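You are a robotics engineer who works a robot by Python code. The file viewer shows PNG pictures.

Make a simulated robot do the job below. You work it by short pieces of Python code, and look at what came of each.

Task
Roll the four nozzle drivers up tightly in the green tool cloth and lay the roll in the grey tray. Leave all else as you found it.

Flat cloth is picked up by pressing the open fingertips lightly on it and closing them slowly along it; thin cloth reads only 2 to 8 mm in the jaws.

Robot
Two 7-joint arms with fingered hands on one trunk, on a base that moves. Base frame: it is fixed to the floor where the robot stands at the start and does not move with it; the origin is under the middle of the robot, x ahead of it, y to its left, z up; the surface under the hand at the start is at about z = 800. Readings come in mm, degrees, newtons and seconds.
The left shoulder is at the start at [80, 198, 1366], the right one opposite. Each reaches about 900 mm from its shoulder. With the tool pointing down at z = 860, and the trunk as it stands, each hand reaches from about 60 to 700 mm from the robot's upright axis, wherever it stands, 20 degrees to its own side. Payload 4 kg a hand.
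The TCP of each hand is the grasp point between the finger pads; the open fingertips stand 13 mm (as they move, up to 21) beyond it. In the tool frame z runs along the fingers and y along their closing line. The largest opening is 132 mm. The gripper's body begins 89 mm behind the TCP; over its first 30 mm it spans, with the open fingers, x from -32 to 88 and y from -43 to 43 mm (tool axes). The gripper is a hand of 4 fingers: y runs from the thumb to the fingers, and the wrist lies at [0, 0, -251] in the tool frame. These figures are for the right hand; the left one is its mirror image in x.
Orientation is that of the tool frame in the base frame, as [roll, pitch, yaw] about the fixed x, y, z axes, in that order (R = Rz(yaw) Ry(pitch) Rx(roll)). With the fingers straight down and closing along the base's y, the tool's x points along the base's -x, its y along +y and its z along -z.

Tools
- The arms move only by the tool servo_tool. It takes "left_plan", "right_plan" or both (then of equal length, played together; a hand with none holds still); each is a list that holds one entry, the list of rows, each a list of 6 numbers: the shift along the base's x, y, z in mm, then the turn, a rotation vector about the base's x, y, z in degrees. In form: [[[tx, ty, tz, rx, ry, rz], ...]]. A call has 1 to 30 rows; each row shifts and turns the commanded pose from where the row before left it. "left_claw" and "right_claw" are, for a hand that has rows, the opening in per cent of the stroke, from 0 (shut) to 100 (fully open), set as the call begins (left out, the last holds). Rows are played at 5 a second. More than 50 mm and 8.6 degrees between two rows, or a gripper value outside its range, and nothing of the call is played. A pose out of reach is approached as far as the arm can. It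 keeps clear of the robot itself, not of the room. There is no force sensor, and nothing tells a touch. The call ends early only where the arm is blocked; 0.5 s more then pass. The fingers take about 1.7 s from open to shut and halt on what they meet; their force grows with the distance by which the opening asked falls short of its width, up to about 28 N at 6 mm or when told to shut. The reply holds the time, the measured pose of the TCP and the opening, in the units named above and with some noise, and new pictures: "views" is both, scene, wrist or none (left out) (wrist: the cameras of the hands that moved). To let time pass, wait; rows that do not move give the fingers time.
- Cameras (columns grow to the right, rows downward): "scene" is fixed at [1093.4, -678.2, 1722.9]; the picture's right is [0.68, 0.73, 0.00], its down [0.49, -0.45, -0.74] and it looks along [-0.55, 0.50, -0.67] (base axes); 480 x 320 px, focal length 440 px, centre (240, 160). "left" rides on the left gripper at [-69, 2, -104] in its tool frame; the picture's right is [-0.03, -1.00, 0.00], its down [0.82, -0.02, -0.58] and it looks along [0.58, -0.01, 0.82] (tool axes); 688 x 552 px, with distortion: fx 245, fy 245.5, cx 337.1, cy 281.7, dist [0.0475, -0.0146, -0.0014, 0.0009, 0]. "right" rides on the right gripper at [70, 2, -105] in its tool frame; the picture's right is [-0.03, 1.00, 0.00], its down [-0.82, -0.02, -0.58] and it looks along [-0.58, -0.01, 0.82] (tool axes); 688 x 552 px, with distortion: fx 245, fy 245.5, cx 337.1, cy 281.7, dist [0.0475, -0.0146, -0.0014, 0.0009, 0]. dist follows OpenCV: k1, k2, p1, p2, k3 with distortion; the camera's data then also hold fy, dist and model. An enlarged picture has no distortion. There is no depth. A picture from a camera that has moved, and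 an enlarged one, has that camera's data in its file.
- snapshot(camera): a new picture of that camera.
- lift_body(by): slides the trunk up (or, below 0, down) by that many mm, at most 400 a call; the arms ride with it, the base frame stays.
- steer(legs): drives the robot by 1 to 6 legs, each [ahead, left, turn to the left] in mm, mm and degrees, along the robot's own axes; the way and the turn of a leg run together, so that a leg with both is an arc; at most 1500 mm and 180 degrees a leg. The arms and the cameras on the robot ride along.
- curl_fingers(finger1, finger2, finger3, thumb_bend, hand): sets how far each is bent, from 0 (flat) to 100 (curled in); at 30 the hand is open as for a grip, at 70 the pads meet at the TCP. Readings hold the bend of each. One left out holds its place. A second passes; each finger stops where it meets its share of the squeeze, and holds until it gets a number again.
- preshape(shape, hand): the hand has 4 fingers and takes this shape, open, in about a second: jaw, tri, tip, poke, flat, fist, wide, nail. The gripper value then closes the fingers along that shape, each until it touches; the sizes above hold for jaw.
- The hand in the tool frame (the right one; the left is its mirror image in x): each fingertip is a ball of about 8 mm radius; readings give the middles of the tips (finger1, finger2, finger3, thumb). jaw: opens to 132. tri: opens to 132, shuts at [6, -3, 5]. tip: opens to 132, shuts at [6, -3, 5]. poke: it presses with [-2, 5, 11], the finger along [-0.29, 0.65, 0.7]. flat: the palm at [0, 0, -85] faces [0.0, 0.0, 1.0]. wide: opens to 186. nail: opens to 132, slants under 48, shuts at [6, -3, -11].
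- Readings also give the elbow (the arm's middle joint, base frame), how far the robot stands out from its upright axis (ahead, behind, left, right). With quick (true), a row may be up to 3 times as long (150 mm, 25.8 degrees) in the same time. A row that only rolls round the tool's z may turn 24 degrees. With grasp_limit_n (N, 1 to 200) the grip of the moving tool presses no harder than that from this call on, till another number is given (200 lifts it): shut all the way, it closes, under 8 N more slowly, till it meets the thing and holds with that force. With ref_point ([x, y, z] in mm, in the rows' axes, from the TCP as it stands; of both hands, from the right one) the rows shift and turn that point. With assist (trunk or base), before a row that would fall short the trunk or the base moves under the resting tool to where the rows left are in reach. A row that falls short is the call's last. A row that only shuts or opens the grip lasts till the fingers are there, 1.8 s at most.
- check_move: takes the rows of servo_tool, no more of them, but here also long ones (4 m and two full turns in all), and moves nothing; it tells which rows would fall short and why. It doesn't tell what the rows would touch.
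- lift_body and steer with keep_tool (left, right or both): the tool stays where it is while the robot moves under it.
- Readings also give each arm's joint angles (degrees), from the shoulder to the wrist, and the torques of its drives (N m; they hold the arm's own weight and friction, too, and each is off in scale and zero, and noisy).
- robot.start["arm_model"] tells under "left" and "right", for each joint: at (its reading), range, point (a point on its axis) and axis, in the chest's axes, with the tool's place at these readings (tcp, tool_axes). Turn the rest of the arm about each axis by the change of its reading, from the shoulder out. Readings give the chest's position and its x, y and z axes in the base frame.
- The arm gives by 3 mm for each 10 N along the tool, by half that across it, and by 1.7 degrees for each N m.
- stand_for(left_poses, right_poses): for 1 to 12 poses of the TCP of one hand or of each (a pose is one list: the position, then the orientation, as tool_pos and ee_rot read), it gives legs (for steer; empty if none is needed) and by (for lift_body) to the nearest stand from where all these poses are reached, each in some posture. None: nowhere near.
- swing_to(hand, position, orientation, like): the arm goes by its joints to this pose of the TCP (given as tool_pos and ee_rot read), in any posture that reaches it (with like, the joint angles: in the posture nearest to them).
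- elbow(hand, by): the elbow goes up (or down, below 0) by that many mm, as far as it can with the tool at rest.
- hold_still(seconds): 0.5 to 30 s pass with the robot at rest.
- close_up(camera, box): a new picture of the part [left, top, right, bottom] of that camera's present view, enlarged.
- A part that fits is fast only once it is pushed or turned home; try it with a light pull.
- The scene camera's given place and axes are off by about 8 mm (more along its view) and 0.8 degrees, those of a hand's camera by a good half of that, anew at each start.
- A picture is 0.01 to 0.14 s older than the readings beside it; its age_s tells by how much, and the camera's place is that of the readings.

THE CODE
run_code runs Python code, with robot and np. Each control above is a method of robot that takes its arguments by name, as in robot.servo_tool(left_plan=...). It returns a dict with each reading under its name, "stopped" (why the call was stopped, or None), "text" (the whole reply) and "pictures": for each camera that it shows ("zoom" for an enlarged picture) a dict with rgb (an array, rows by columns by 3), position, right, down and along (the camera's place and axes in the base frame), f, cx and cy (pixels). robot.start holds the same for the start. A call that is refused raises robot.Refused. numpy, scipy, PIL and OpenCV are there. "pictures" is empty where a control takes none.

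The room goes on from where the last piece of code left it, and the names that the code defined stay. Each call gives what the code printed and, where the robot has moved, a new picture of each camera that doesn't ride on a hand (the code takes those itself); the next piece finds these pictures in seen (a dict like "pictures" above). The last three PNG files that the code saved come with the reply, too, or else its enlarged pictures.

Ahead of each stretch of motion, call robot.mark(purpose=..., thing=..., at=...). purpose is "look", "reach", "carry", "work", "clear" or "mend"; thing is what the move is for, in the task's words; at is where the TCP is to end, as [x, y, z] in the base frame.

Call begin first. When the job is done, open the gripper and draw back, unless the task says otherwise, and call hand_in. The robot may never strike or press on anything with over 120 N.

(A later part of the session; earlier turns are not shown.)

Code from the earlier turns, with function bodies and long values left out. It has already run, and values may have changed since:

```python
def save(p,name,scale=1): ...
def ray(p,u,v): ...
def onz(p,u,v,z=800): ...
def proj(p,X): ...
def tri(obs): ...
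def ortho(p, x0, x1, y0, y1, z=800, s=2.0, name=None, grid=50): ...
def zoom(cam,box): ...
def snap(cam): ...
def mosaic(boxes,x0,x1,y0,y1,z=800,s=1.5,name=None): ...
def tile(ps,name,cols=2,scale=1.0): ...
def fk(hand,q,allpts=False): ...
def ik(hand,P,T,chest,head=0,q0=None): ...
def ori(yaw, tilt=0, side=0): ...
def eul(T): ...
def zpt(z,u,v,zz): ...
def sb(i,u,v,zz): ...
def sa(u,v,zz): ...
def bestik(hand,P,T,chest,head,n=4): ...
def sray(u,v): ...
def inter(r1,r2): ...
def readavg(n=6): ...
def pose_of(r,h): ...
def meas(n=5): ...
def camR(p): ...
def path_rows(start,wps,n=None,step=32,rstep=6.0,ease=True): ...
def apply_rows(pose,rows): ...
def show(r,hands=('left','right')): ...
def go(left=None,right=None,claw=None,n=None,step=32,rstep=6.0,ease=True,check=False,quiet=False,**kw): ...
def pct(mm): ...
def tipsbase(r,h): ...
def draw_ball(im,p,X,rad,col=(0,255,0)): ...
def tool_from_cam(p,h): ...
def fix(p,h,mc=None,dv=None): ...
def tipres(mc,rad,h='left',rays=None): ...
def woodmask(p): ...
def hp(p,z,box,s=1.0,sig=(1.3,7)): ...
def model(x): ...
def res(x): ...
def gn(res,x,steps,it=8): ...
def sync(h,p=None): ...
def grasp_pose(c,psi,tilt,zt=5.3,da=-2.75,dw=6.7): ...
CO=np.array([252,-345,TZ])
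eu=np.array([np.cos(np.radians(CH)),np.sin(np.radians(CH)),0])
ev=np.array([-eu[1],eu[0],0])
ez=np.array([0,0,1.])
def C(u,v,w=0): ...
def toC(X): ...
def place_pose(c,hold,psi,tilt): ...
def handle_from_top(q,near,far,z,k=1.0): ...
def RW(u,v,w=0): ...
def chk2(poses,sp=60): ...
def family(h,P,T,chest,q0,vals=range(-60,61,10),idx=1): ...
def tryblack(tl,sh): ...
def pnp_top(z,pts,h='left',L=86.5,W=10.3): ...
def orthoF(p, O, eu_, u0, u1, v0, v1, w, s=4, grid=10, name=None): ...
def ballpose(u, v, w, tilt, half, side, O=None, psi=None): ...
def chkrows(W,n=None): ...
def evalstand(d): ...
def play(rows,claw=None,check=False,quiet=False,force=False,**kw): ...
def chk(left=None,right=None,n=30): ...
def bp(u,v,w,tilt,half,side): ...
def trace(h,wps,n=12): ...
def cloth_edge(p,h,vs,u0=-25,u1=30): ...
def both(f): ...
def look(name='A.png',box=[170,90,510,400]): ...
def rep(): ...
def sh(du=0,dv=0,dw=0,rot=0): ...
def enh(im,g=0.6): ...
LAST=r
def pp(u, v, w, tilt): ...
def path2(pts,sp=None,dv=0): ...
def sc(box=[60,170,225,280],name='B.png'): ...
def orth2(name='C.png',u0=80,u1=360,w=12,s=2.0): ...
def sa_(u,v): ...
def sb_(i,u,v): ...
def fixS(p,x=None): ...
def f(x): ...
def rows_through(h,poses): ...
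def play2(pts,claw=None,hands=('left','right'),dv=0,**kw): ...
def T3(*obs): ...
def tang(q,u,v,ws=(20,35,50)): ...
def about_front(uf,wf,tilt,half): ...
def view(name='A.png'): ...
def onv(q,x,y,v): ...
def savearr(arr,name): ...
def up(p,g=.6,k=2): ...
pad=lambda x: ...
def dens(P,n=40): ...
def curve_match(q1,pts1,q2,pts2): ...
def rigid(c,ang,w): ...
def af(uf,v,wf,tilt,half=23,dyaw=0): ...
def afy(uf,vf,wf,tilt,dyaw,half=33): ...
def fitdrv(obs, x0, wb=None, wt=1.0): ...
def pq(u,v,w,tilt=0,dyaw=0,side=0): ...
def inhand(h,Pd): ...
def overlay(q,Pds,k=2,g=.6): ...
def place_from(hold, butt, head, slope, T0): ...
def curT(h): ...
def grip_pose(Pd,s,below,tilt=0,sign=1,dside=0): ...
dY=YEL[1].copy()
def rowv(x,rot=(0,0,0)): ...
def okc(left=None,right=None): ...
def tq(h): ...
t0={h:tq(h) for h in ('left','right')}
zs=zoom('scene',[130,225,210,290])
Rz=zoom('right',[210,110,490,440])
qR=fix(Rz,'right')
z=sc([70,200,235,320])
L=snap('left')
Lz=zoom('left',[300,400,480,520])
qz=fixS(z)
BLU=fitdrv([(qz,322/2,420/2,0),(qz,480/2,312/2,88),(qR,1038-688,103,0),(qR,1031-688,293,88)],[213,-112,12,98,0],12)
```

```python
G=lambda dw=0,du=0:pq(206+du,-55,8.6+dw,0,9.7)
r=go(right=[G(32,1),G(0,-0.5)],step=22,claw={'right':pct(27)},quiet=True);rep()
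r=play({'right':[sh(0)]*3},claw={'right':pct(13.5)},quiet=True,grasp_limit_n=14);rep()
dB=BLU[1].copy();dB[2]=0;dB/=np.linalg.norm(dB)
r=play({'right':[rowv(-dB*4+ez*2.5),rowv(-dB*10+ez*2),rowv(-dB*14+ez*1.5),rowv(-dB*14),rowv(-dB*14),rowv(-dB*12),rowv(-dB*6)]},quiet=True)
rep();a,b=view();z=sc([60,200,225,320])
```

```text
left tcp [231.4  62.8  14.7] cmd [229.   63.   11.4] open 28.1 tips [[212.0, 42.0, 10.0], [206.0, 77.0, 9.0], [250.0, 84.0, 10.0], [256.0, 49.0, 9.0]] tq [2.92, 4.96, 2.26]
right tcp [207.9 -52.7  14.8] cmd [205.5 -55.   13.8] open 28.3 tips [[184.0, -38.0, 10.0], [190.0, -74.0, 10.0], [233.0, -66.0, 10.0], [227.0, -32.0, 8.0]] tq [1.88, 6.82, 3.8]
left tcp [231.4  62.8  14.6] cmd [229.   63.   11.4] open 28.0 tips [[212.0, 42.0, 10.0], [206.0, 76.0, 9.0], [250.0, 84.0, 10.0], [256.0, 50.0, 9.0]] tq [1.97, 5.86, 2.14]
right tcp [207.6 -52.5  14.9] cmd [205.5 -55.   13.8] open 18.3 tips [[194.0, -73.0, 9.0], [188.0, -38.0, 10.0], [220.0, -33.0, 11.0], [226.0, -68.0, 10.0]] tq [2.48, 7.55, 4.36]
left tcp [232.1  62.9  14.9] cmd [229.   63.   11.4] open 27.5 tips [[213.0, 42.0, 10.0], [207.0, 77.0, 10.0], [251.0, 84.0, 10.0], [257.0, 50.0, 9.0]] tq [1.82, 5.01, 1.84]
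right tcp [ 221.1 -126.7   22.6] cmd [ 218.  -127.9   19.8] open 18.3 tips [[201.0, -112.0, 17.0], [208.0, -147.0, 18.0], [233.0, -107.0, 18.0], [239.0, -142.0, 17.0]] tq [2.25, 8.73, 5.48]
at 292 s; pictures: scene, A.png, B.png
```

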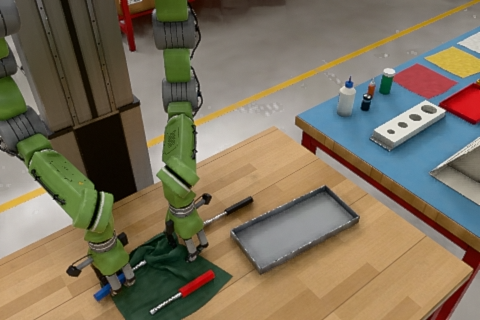

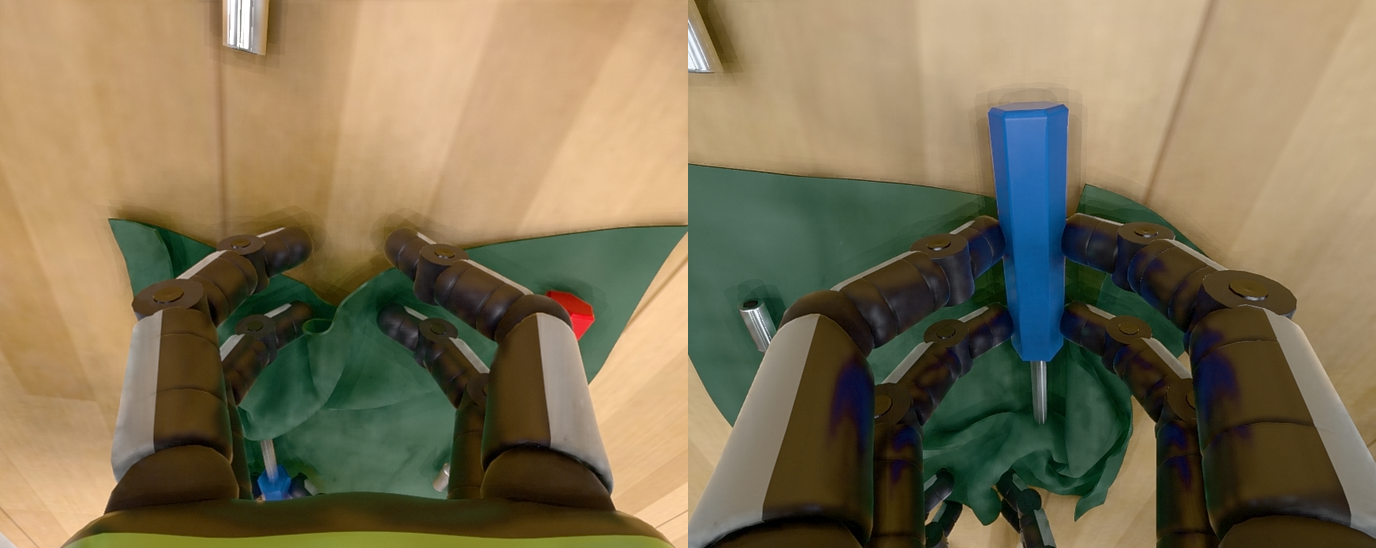

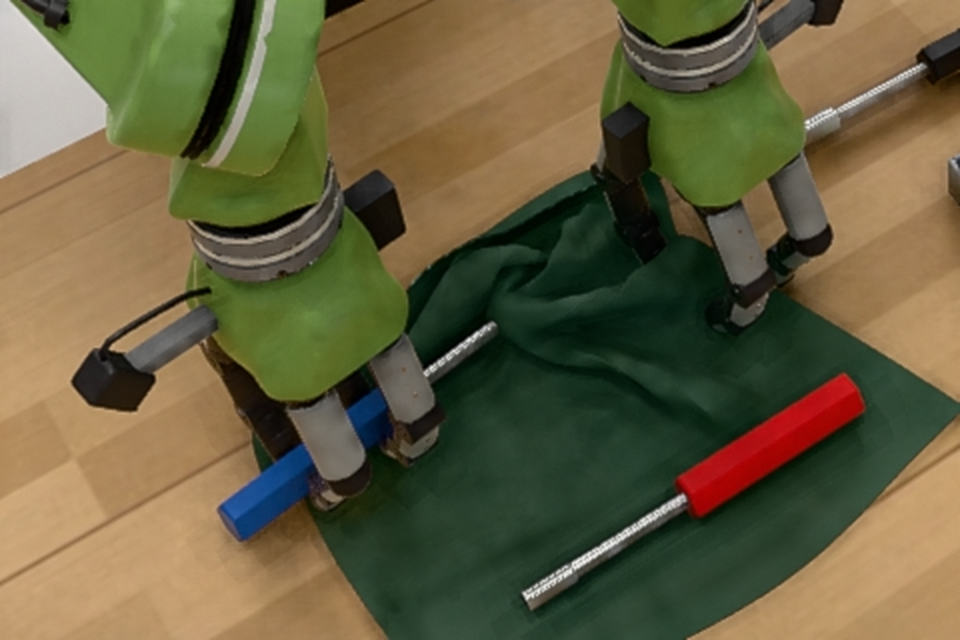

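```python
r=play({'right':[rowv(-dB*5),rowv(-dB*10),rowv(-dB*12),rowv(-dB*12),rowv(-dB*10),rowv(-dB*5)]},quiet=True)
rep();a,b=view();z=sc([60,200,225,320]);R=snap('right');savearr(enh(R['rgb'],.7),'C.png')
```

```text
left tcp [231.   60.7  14.2] cmd [229.   63.   11.4] open 28.9 tips [[209.0, 39.0, 8.0], [206.0, 74.0, 9.0], [249.0, 82.0, 9.0], [255.0, 47.0, 8.0]] tq [1.71, 5.21, 2.24]
right tcp [ 228.9 -182.2   21.7] cmd [ 227.1 -181.2   19.8] open 17.7 tips [[211.0, -167.0, 18.0], [217.0, -202.0, 17.0], [242.0, -161.0, 17.0], [247.0, -197.0, 18.0]] tq [2.21, 9.06, 5.27]
at 294 s; pictures: scene, A.png, B.png, C.png
```

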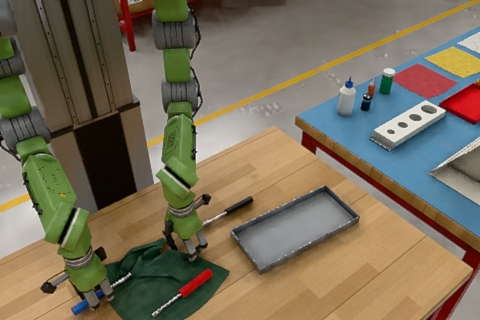

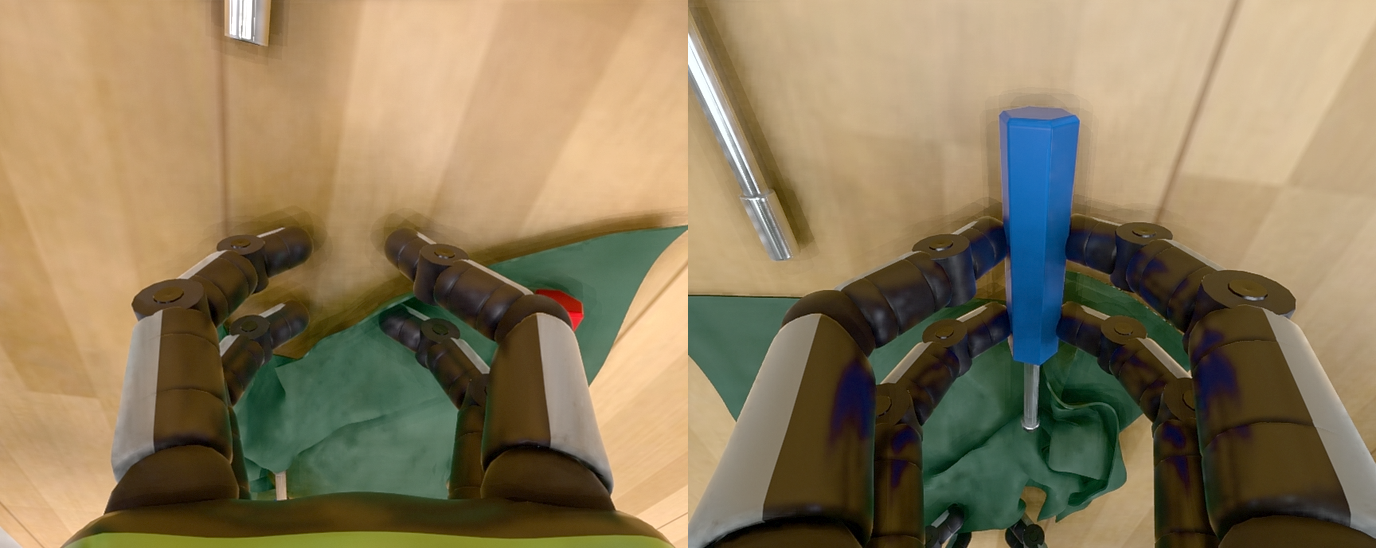

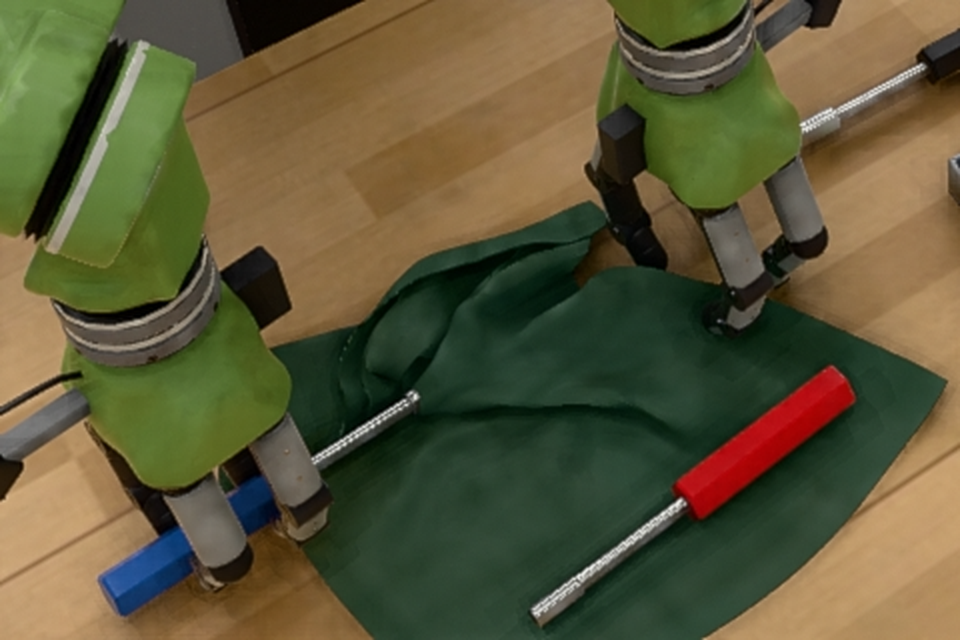

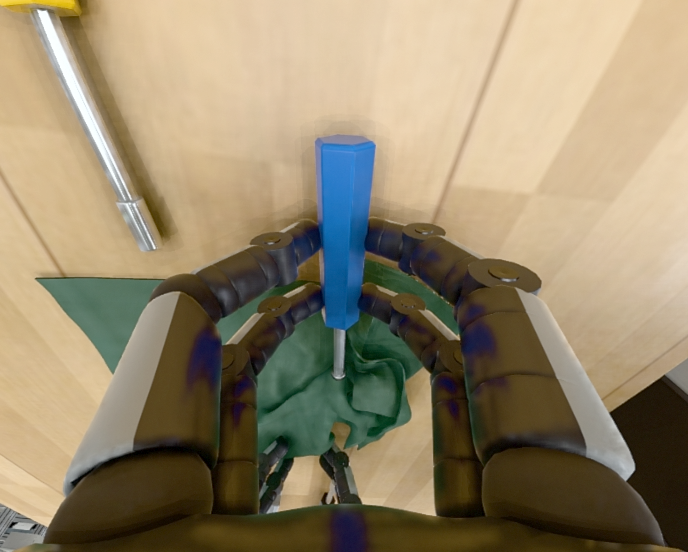

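```python
r=play({'right':[rowv(-dB*5),rowv(-dB*8),rowv(-dB*6),rowv(-dB*3)],'left':[sh(0,0,-1),sh(0),sh(0),sh(0)]},quiet=True)
rep();a,b=view();z=sc([60,200,225,320])
```

```text
left tcp [230.8  61.1  14. ] cmd [229.   63.   10.4] open 28.6 tips [[212.0, 40.0, 9.0], [205.0, 75.0, 9.0], [254.0, 47.0, 11.0], [249.0, 82.0, 9.0]] tq [2.76, 5.15, 1.73]
right tcp [ 233.3 -202.9   20.9] cmd [ 230.8 -202.9   19.8] open 18.1 tips [[222.0, -223.0, 17.0], [216.0, -187.0, 17.0], [251.0, -218.0, 17.0], [247.0, -181.0, 16.0]] tq [1.96, 9.49, 5.68]
at 296 s; pictures: scene, A.png, B.png
```

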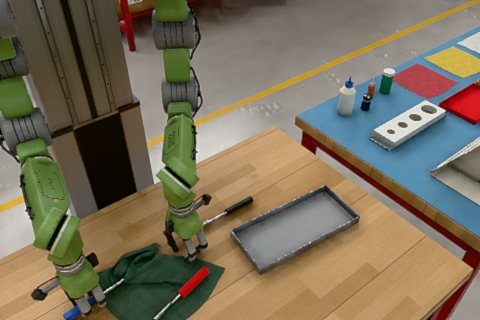

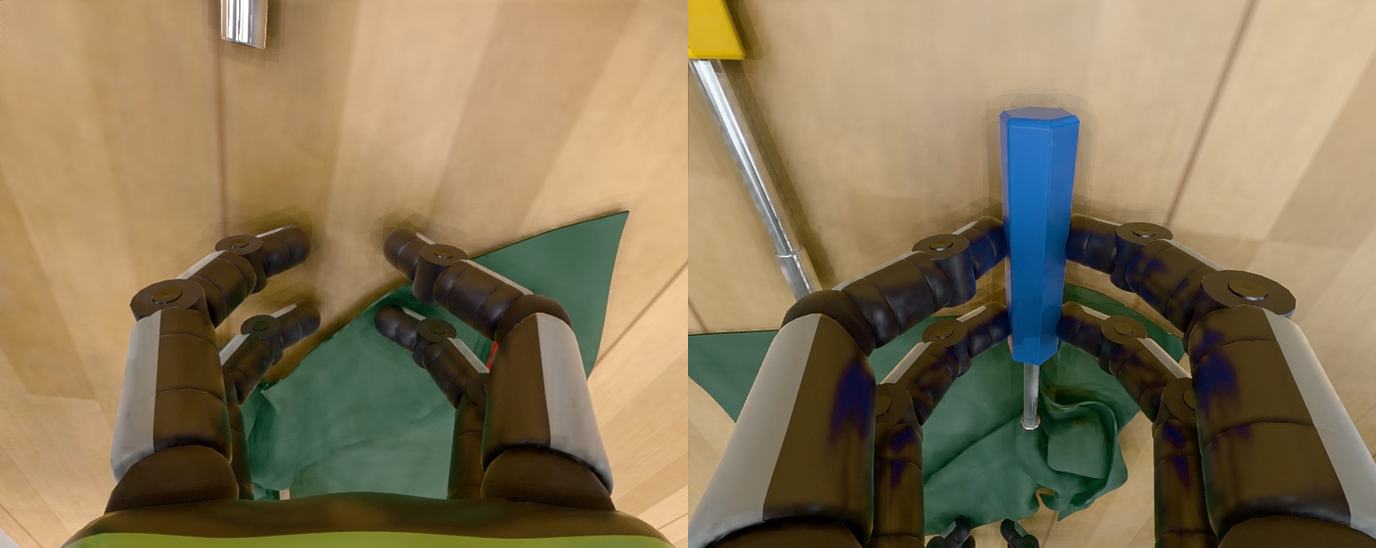

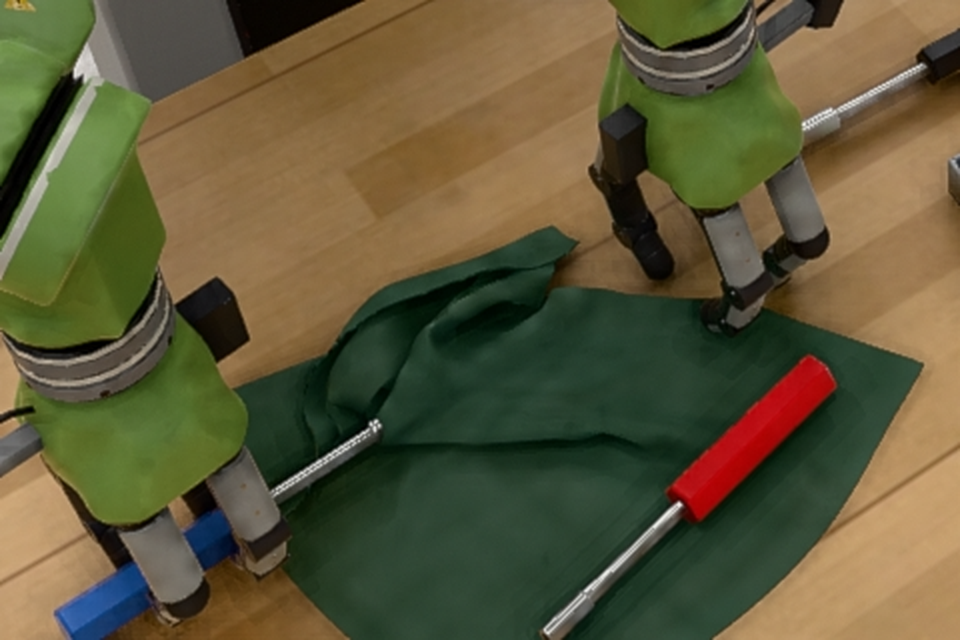

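```python
r=go(left=[pq(228,56,38,0,10),pq(220,-20,50,0,10),pq(214,-42,30,0,10),pq(214,-43,6.5,0,10)],step=26,quiet=True);rep()
r=play({'right':[rowv(-dB*5),rowv(-dB*10),rowv(-dB*10),rowv(-dB*10),rowv(-dB*5)]},quiet=True)
rep();a,b=view();z=sc([60,200,225,320])
```

```text
left tcp [216.6 -45.   15.6] cmd [214.  -43.   11.7] open 29.3 tips [[194.0, -30.0, 12.0], [199.0, -66.0, 10.0], [242.0, -58.0, 11.0], [235.0, -24.0, 11.0]] tq [4.03, 4.7, 1.71]
right tcp [ 233.2 -202.9   21. ] cmd [ 230.8 -202.9   19.8] open 18.1 tips [[221.0, -223.0, 17.0], [216.0, -187.0, 17.0], [251.0, -218.0, 17.0], [247.0, -181.0, 16.0]] tq [2.67, 9.27, 6.07]
left tcp [218.2 -47.6  14.4] cmd [214.  -43.   11.7] open 28.3 tips [[194.0, -34.0, 10.0], [200.0, -69.0, 9.0], [243.0, -61.0, 10.0], [237.0, -26.0, 9.0]] tq [1.5, 3.69, 0.58]
right tcp [ 240.7 -241.7   18.6] cmd [ 237.5 -242.3   19.8] open 17.6 tips [[223.0, -226.0, 15.0], [229.0, -262.0, 14.0], [253.0, -221.0, 14.0], [259.0, -257.0, 15.0]] tq [5.3, 11.1, 6.27]
at 300 s; pictures: scene, A.png, B.png
```

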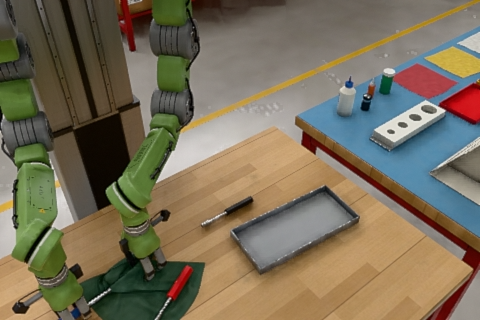

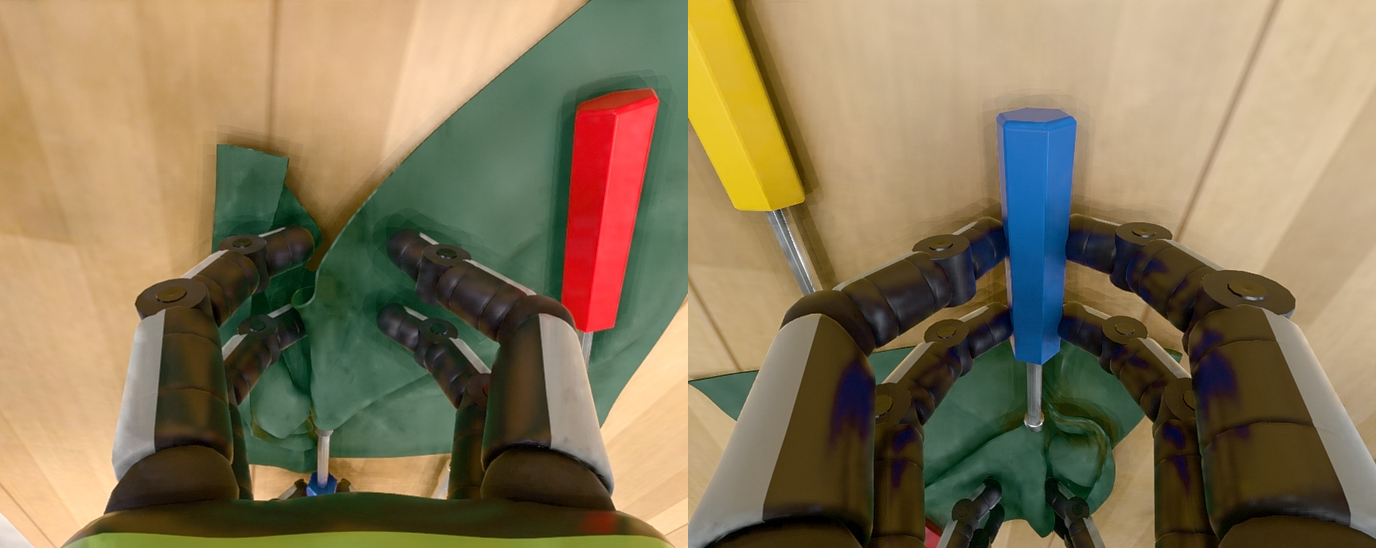

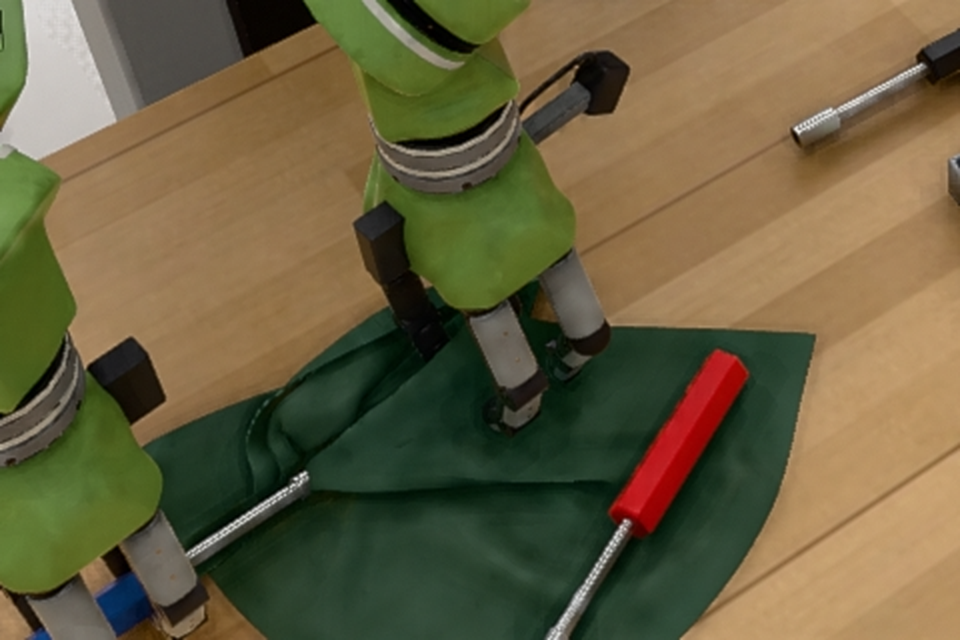

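```python
Rz=zoom('right',[300,340,385,430]);Lz=zoom('left',[285,340,370,430]);zs=zoom('scene',[85,275,135,308])
savearr(np.hstack([enh(Lz['rgb'],.55),enh(Rz['rgb'],.55)]),'A.png');savearr(up(zs,.5,2),'B.png')
print(np.round(tq('left'),1),np.round(tq('right'),1))
```

```text
[-0.7  1.5  3.7  0.6 -0.5  0.4 -0.1] [ 0.8  5.3 11.1  6.3 -1.  -0.6  0.2]
at 300 s; pictures: A.png, B.png
```

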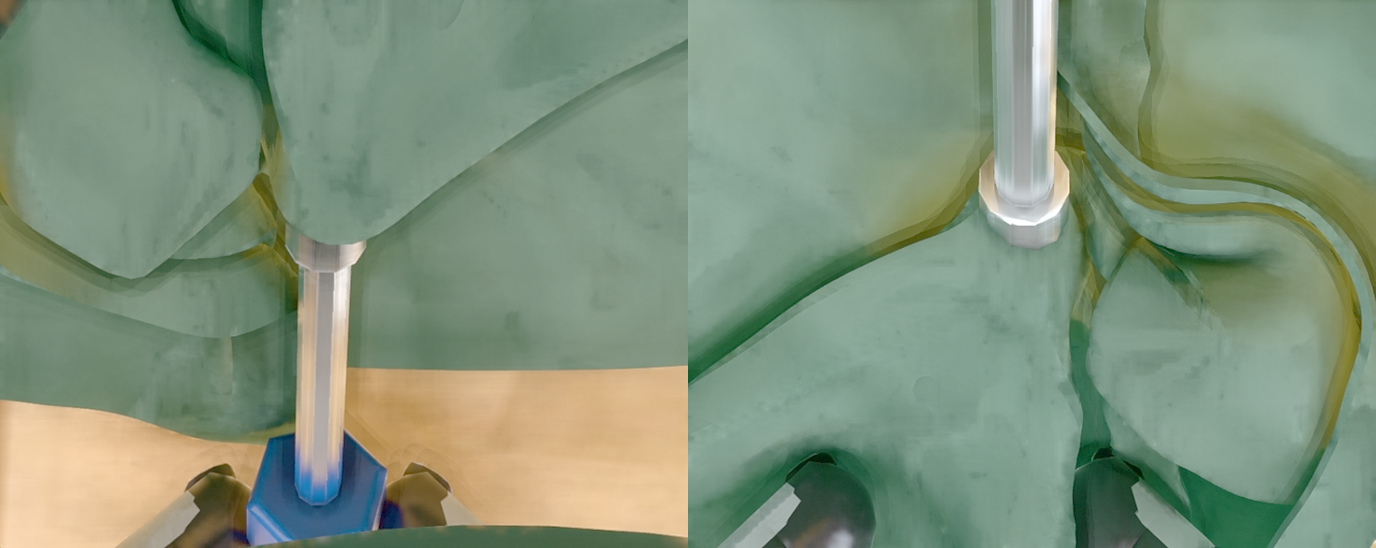

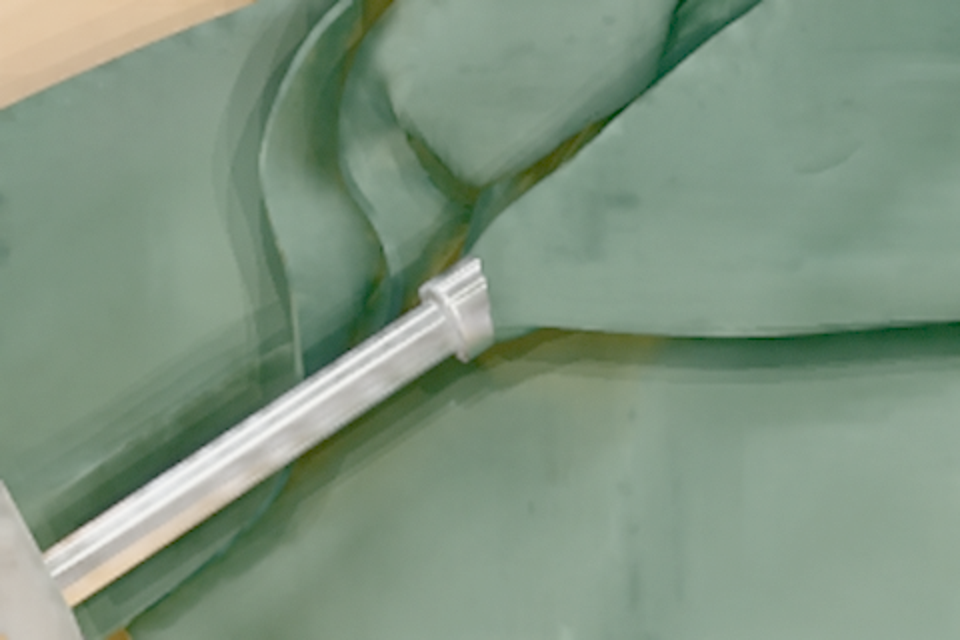

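```python
r=play({'left':[sh(0,0,1.5),sh(0),sh(0)]},claw={'left':0},quiet=True,grasp_limit_n=25);rep()
r=play({'right':[rowv(-dB*6),rowv(-dB*10),rowv(-dB*8),rowv(-dB*3)]},quiet=True,grasp_limit_n=14)
rep();a,b=view();z=sc([50,210,215,320])
```

```text
left tcp [217.8 -46.5  14.6] cmd [214.  -43.   13.2] open 7.7 tips [[201.0, -31.0, 10.0], [210.0, -66.0, 10.0], [225.0, -27.0, 10.0], [232.0, -62.0, 10.0]] tq [4.68, 6.67, 3.24]
right tcp [ 241.1 -242.    18.9] cmd [ 237.5 -242.3   19.8] open 17.6 tips [[224.0, -227.0, 15.0], [229.0, -262.0, 15.0], [253.0, -222.0, 14.0], [259.0, -257.0, 15.0]] tq [4.47, 10.37, 6.0]
left tcp [218.6 -48.6  15.7] cmd [214.  -43.   13.2] open 0.0 tips [[214.0, -68.0, 9.0], [208.0, -33.0, 10.0], [221.0, -30.0, 9.0], [229.0, -65.0, 10.0]] tq [0.15, 2.83, 0.6]
right tcp [ 244.7 -263.2   19.6] cmd [ 242.1 -268.9   19.8] open 17.3 tips [[233.0, -283.0, 15.0], [227.0, -248.0, 16.0], [263.0, -278.0, 15.0], [257.0, -243.0, 15.0]] tq [8.38, 13.19, 7.29]
at 303 s; pictures: scene, A.png, B.png
```

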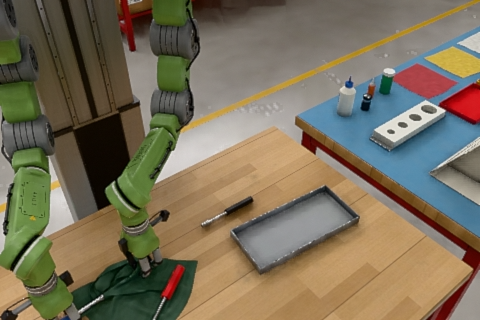

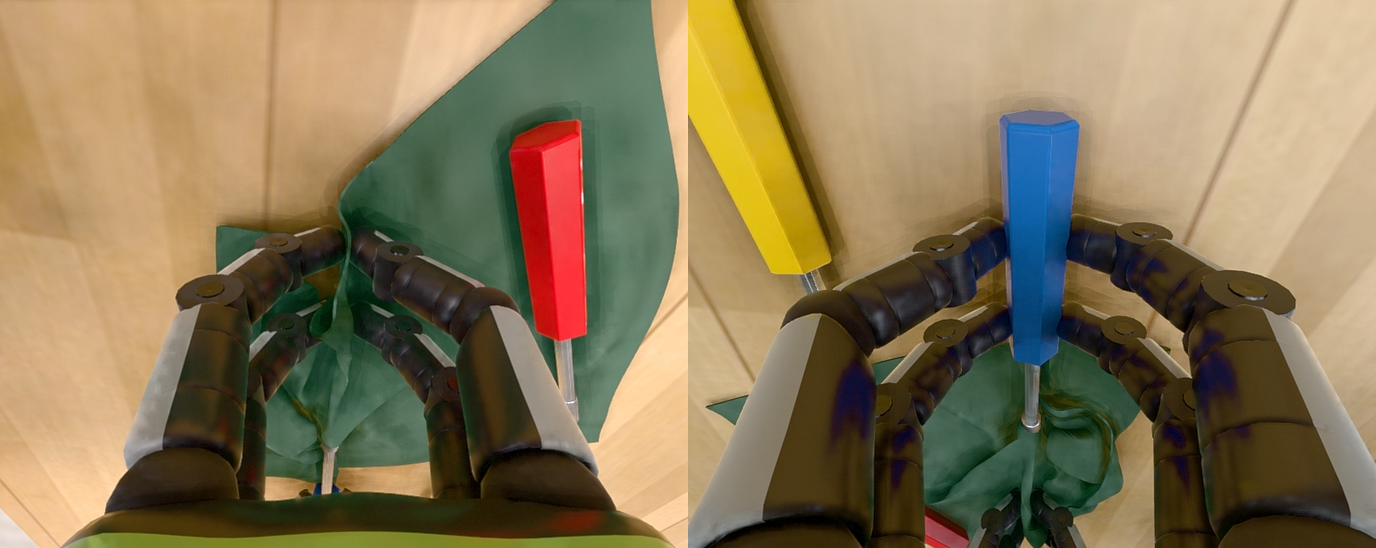

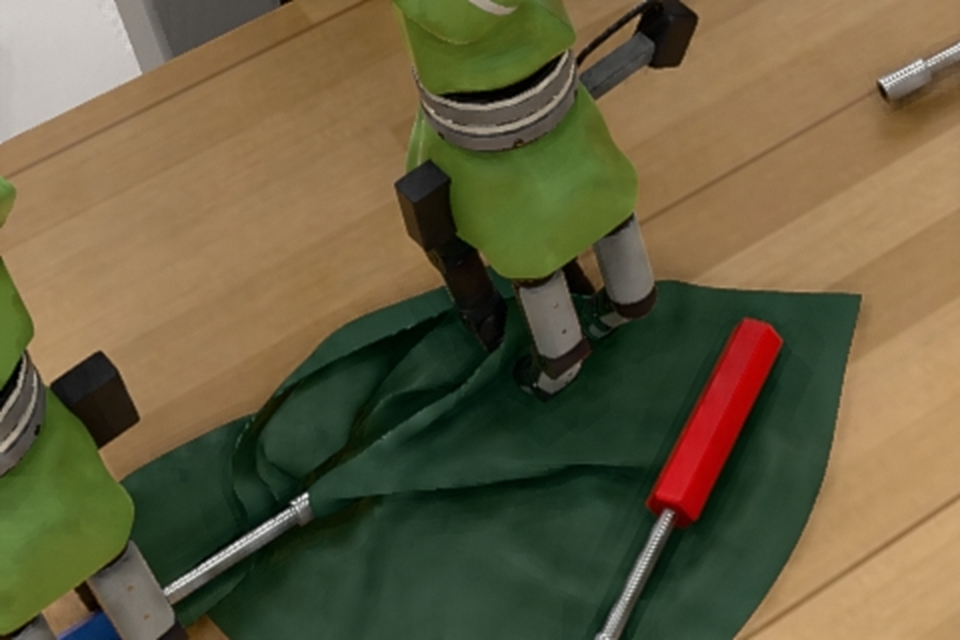

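```python
rw=[rowv(dB*3+ez*2),rowv(dB*5+ez*2),rowv(dB*5+ez),rowv(dB*5),rowv(dB*3),rowv(dB*0)]
ax=dB/np.linalg.norm(dB)
rr=[rowv(ez*1,ax*5),rowv(ez*1,ax*6),rowv(0*ez,ax*-6),rowv(0*ez,ax*-8),rowv(0*ez,ax*-6),rowv(0*ez,ax*7)]
r=play({'left':rw,'right':rr},quiet=True,grasp_limit_n=25)
rep();print(np.round(tq('left'),1),np.round(tq('right'),1));a,b=view();z=sc([50,210,215,320])
```

```text
left tcp [213.2 -22.7  16.5] cmd [210.5 -22.3  18.2] open 0.0 tips [[202.0, -7.0, 11.0], [209.0, -42.0, 10.0], [223.0, -39.0, 10.0], [215.0, -4.0, 10.0]] tq [7.06, 9.01, 5.61]
right tcp [ 245.8 -268.4   22. ] cmd [ 242.1 -268.9   21.8] open 16.9 tips [[234.0, -288.0, 17.0], [229.0, -253.0, 17.0], [264.0, -283.0, 18.0], [258.0, -248.0, 18.0]] tq [3.98, 9.87, 5.66]
[-0.7  7.1  9.   5.6 -0.1  0.  -0. ] [-0.2  4.   9.9  5.7  0.   0.   0.2]
at 307 s; pictures: scene, A.png, B.png
```

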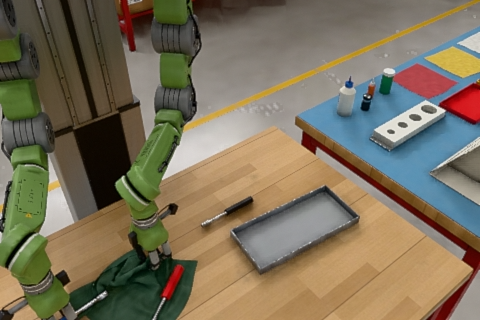

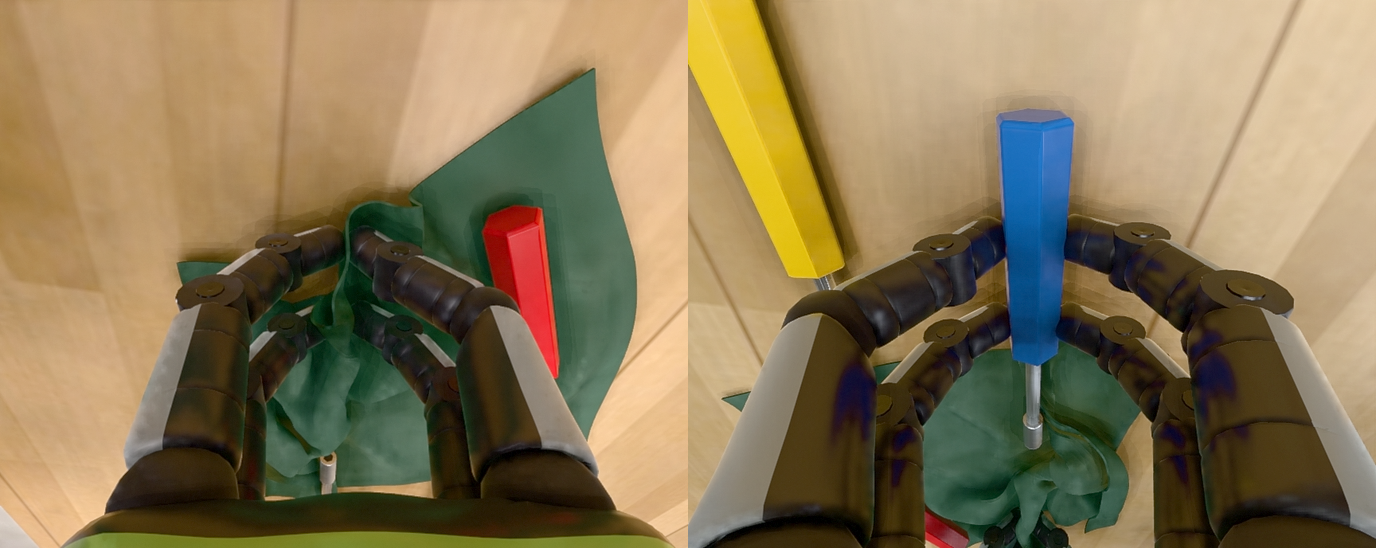

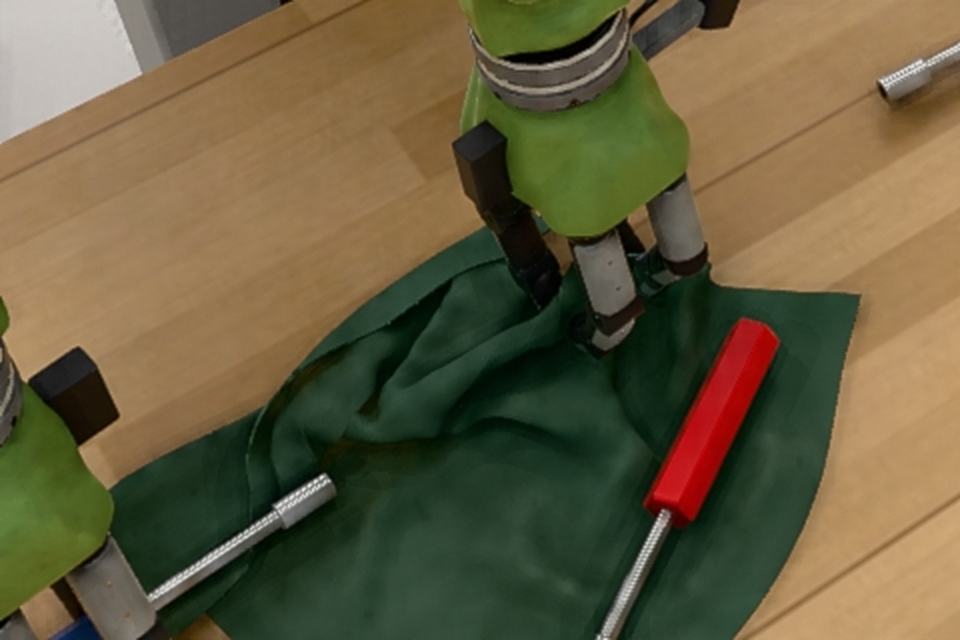

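```python
qz=fixS(z)
RED=fitdrv([(qz,759/2,334/2,0),(qz,669/2,512/2,88),(a,513,220,0)],[290,0,12,-60,0],12,3)
G=grip_pose(RED,62,0);G0=G
c=toC(RED[0]+62*RED[1]);hd=np.degrees(np.arctan2(RED[1]@ev,RED[1]@eu));print(c,hd)
robot.mark(purpose='mend',thing='blue nozzle driver: set it on the bench for now',at=[float(x) for x in C(250,-325,15)])
r=play({'left':[sh(0),sh(0,0,6),sh(0,0,14)],'right':rows_through('right',[pq(243,-276,17,0,9),pq(245,-292,18,0,7),pq(247,-310,16,0,3)])},claw={'left':pct(28)},quiet=True)
r=go(left=[pq(245,-26,58,0,20),pq(c[0]-2,c[1],46,0,hd+90)],right=[pq(248,-322,13,0,0),pq(248,-325,9.3,0,0)],step=22,quiet=True);rep()
Lz=zoom('left',[190,110,500,440]);qL=fix(Lz,'left');Rz=zoom('right',[60,60,560,460])
savearr(np.hstack([overlay(qL,[RED],1),enh(Rz['rgb'],.7)]),'A.png')
```

```text
butt [269.9  19.6  12. ] head,slope [-55.4  -2.2] shoulder [319.9 -52.7   8.6] tip [ 367.6 -121.8    5.4] res 0.6
[305.11189323 -31.34765973   9.59451127] -55.36168540942215
left tcp [305.6 -33.3  51.7] cmd [303.1 -31.3  51.2] open 28.1 tips [[277.0, -31.0, 47.0], [298.0, -60.0, 46.0], [313.0, -6.0, 46.0], [334.0, -35.0, 47.0]] tq [11.4, 10.97, 5.7]
right tcp [ 251.  -327.2   15.3] cmd [ 248.  -325.    14.5] open 16.9 tips [[236.0, -345.0, 11.0], [237.0, -309.0, 11.0], [265.0, -345.0, 11.0], [266.0, -309.0, 11.0]] tq [5.71, 10.13, 5.81]
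at 311 s; pictures: scene, A.png
```

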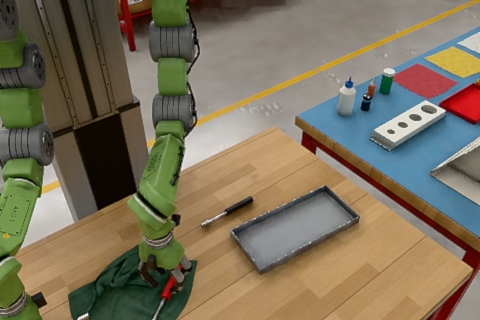

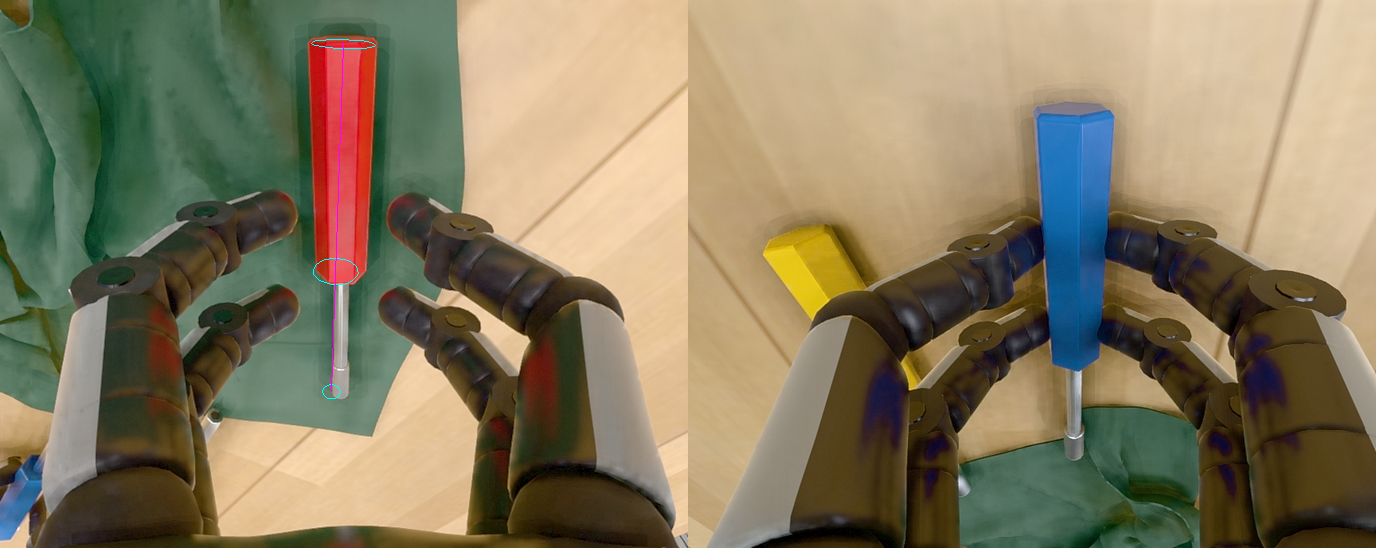

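```python
GL=pq(c[0]-0.5,c[1]+1,8.6,0,hd+91.5)
r=go(left=[GL],right=[pq(248,-338,11,0,0),pq(248,-352,9.0,0,0)],n=4,quiet=True);rep()
r=play({'left':[sh(0)]*3,'right':[sh(0),sh(0,0,4),sh(0,0,12)]},claw={'left':pct(12),'right':pct(28)},quiet=True,grasp_limit_n=15);rep()
r=play({'left':[sh(0,0,5),sh(0,0,12),sh(-2,4,14)],'right':[sh(0,3,16),sh(4,14,16),sh(8,24,10)]},quiet=True);rep()
a,b=view()
```

```text
left tcp [305.1 -31.5  14.8] cmd [304.6 -30.3  13.8] open 28.1 tips [[276.0, -30.0, 10.0], [299.0, -58.0, 10.0], [312.0, -4.0, 9.0], [333.0, -32.0, 10.0]] tq [11.66, 10.08, 5.02]
right tcp [ 251.7 -351.6   15.1] cmd [ 248.  -352.    14.2] open 16.9 tips [[237.0, -369.0, 11.0], [238.0, -334.0, 11.0], [266.0, -370.0, 11.0], [267.0, -334.0, 10.0]] tq [6.22, 9.63, 4.23]
left tcp [305.1 -31.9  14.3] cmd [304.6 -30.3  13.8] open 16.9 tips [[281.0, -28.0, 10.0], [303.0, -56.0, 11.0], [307.0, -9.0, 10.0], [328.0, -37.0, 10.0]] tq [12.14, 10.19, 5.54]
right tcp [ 249.9 -352.    29.7] cmd [ 248.  -352.    30.2] open 27.4 tips [[230.0, -370.0, 25.0], [230.0, -334.0, 26.0], [271.0, -370.0, 25.0], [270.0, -334.0, 25.0]] tq [6.08, 10.44, 5.49]
left tcp [301.4 -25.3  46.6] cmd [302.6 -26.3  44.8] open 16.9 tips [[278.0, -21.0, 42.0], [300.0, -49.0, 43.0], [302.0, -3.0, 42.0], [324.0, -31.0, 42.0]] tq [11.84, 10.61, 5.41]
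right tcp [ 262.2 -311.2   73.3] cmd [ 260.  -311.    72.2] open 28.2 tips [[240.0, -328.0, 68.0], [240.0, -293.0, 68.0], [284.0, -329.0, 68.0], [285.0, -293.0, 68.0]] tq [5.05, 10.72, 5.72]
at 315 s; pictures: scene, A.png
```

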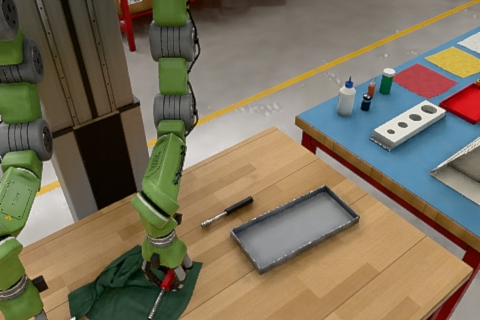

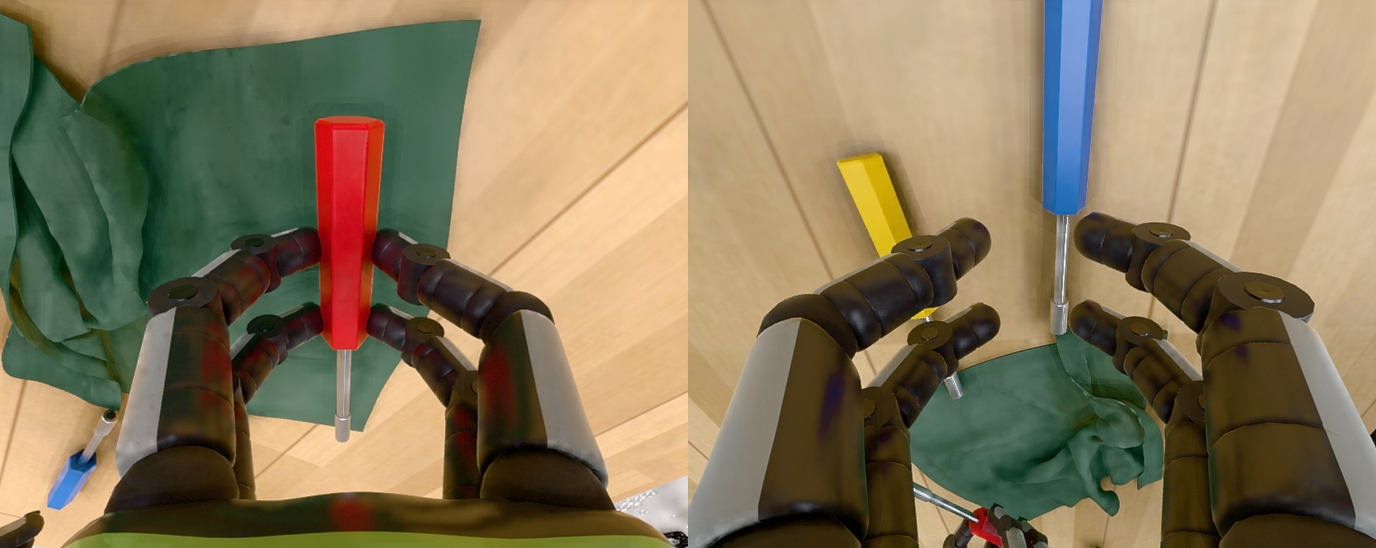

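```python
print('far corners',np.round(toC(onz(a,481,19,802)),0),np.round(toC(onz(a,362,431,802)),0),[np.round(toC(onz(a,x,y,802)),0)[:2].tolist() for x,y in [(460,130),(450,220),(392,370)]])
WL=[pq(255,45,62,0,24),pq(170,180,56,0,6),pq(130,232,30,0,0),pq(128,235,9.3,0,0)]
WR=[pq(300,-250,95,0,12),pq(355,-185,100,0,28)]
print(okc(WL,WR))
robot.mark(purpose='mend',thing='red nozzle driver: set it on the bench for now',at=[float(x) for x in C(128,235,15)])
r=go(left=WL,right=WR,claw={'right':pct(38)},step=34,quiet=True);rep()
a,b=view()
```

```text
far corners [287.  77.   2.] [ 417. -148.    2.] [[309.0, 48.0], [336.0, 18.0], [387.0, -80.0]]
ok
left tcp [127.5 235.   13.5] cmd [128.  235.   14.5] open 16.9 tips [[112.0, 217.0, 10.0], [111.0, 252.0, 9.0], [143.0, 217.0, 9.0], [141.0, 252.0, 9.0]] tq [-1.15, 6.39, 5.69]
right tcp [ 356.6 -185.5  105.6] cmd [ 355.  -185.   105.2] open 37.7 tips [[325.0, -183.0, 100.0], [341.0, -215.0, 99.0], [372.0, -157.0, 100.0], [389.0, -188.0, 100.0]] tq [9.11, 12.24, 5.66]
at 319 s; pictures: scene, A.png
```

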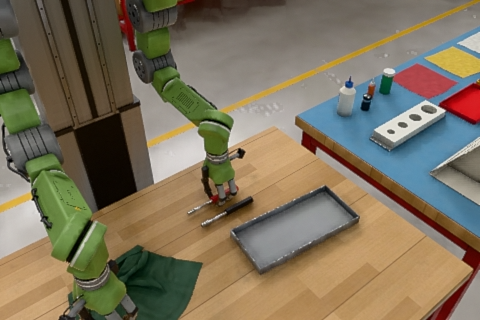

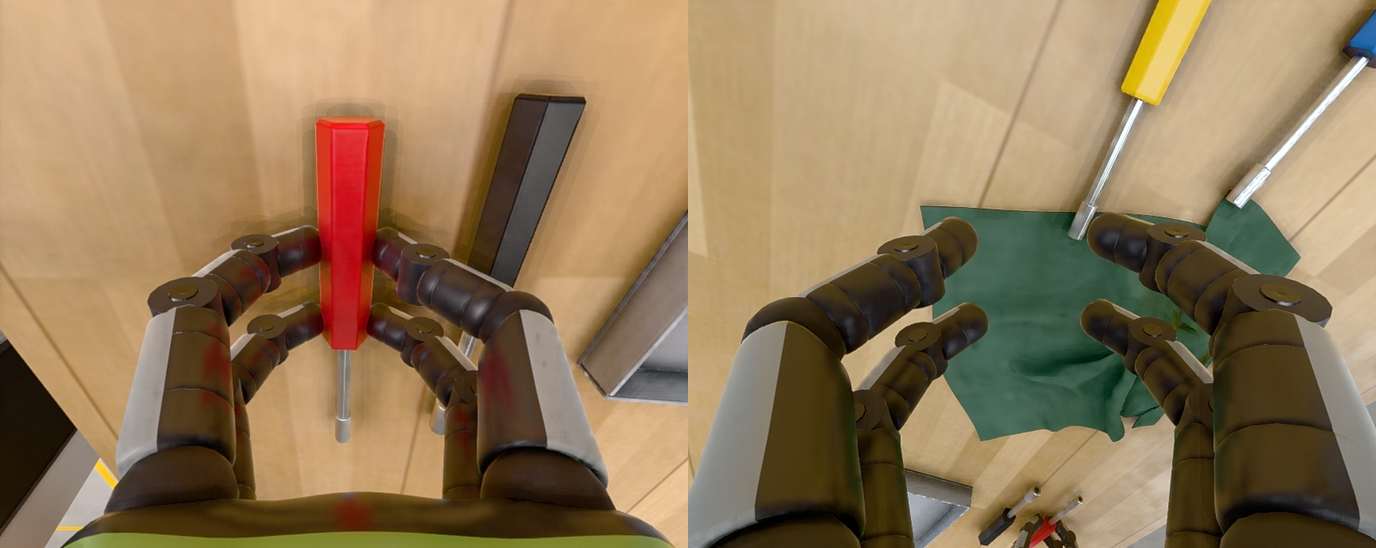

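```python
r=play({'left':[sh(0),sh(0,0,5),sh(0,0,14)]},claw={'left':pct(27)},quiet=True)
def edgepose(e,ang,w,back=31,tilt=0):
    t=np.radians(ang);return pq(e[0]-back*np.cos(t),e[1]-back*np.sin(t),w,tilt,ang)
robot.mark(purpose='mend',thing='green tool cloth: take its far edge to lay it out flat',at=[float(x) for x in C(330,-52,13)])
r=go(left=[pq(140,215,62,0,3),pq(230,90,76,0,24),edgepose((314,43),38,42)],right=[pq(362,-160,85,0,27),edgepose((398,-109),25,42)],claw={'left':pct(40),'right':pct(40)},step=32,quiet=True);rep()
L=snap('left');R=snap('right')
tile([orthoF(fix(L,'left'),CO,eu,220,440,-200,110,2,s=2.2,grid=10),orthoF(fix(R,'right'),CO,eu,220,440,-200,110,2,s=2.2,grid=10)],'C.png')
a,b=view()
```

```text
left tcp [291.   25.5  46.9] cmd [289.6  23.9  47.2] open 40.4 tips [[258.0, 23.0, 43.0], [280.0, -5.0, 41.0], [302.0, 57.0, 42.0], [324.0, 28.0, 41.0]] tq [8.69, 10.47, 5.75]
right tcp [ 373.3 -125.3   50. ] cmd [ 369.9 -122.1   47.2] open 39.4 tips [[341.0, -122.0, 44.0], [356.0, -153.0, 44.0], [392.0, -98.0, 45.0], [407.0, -129.0, 45.0]] tq [9.6, 11.5, 5.7]
at 324 s; pictures: scene, C.png, A.png
```

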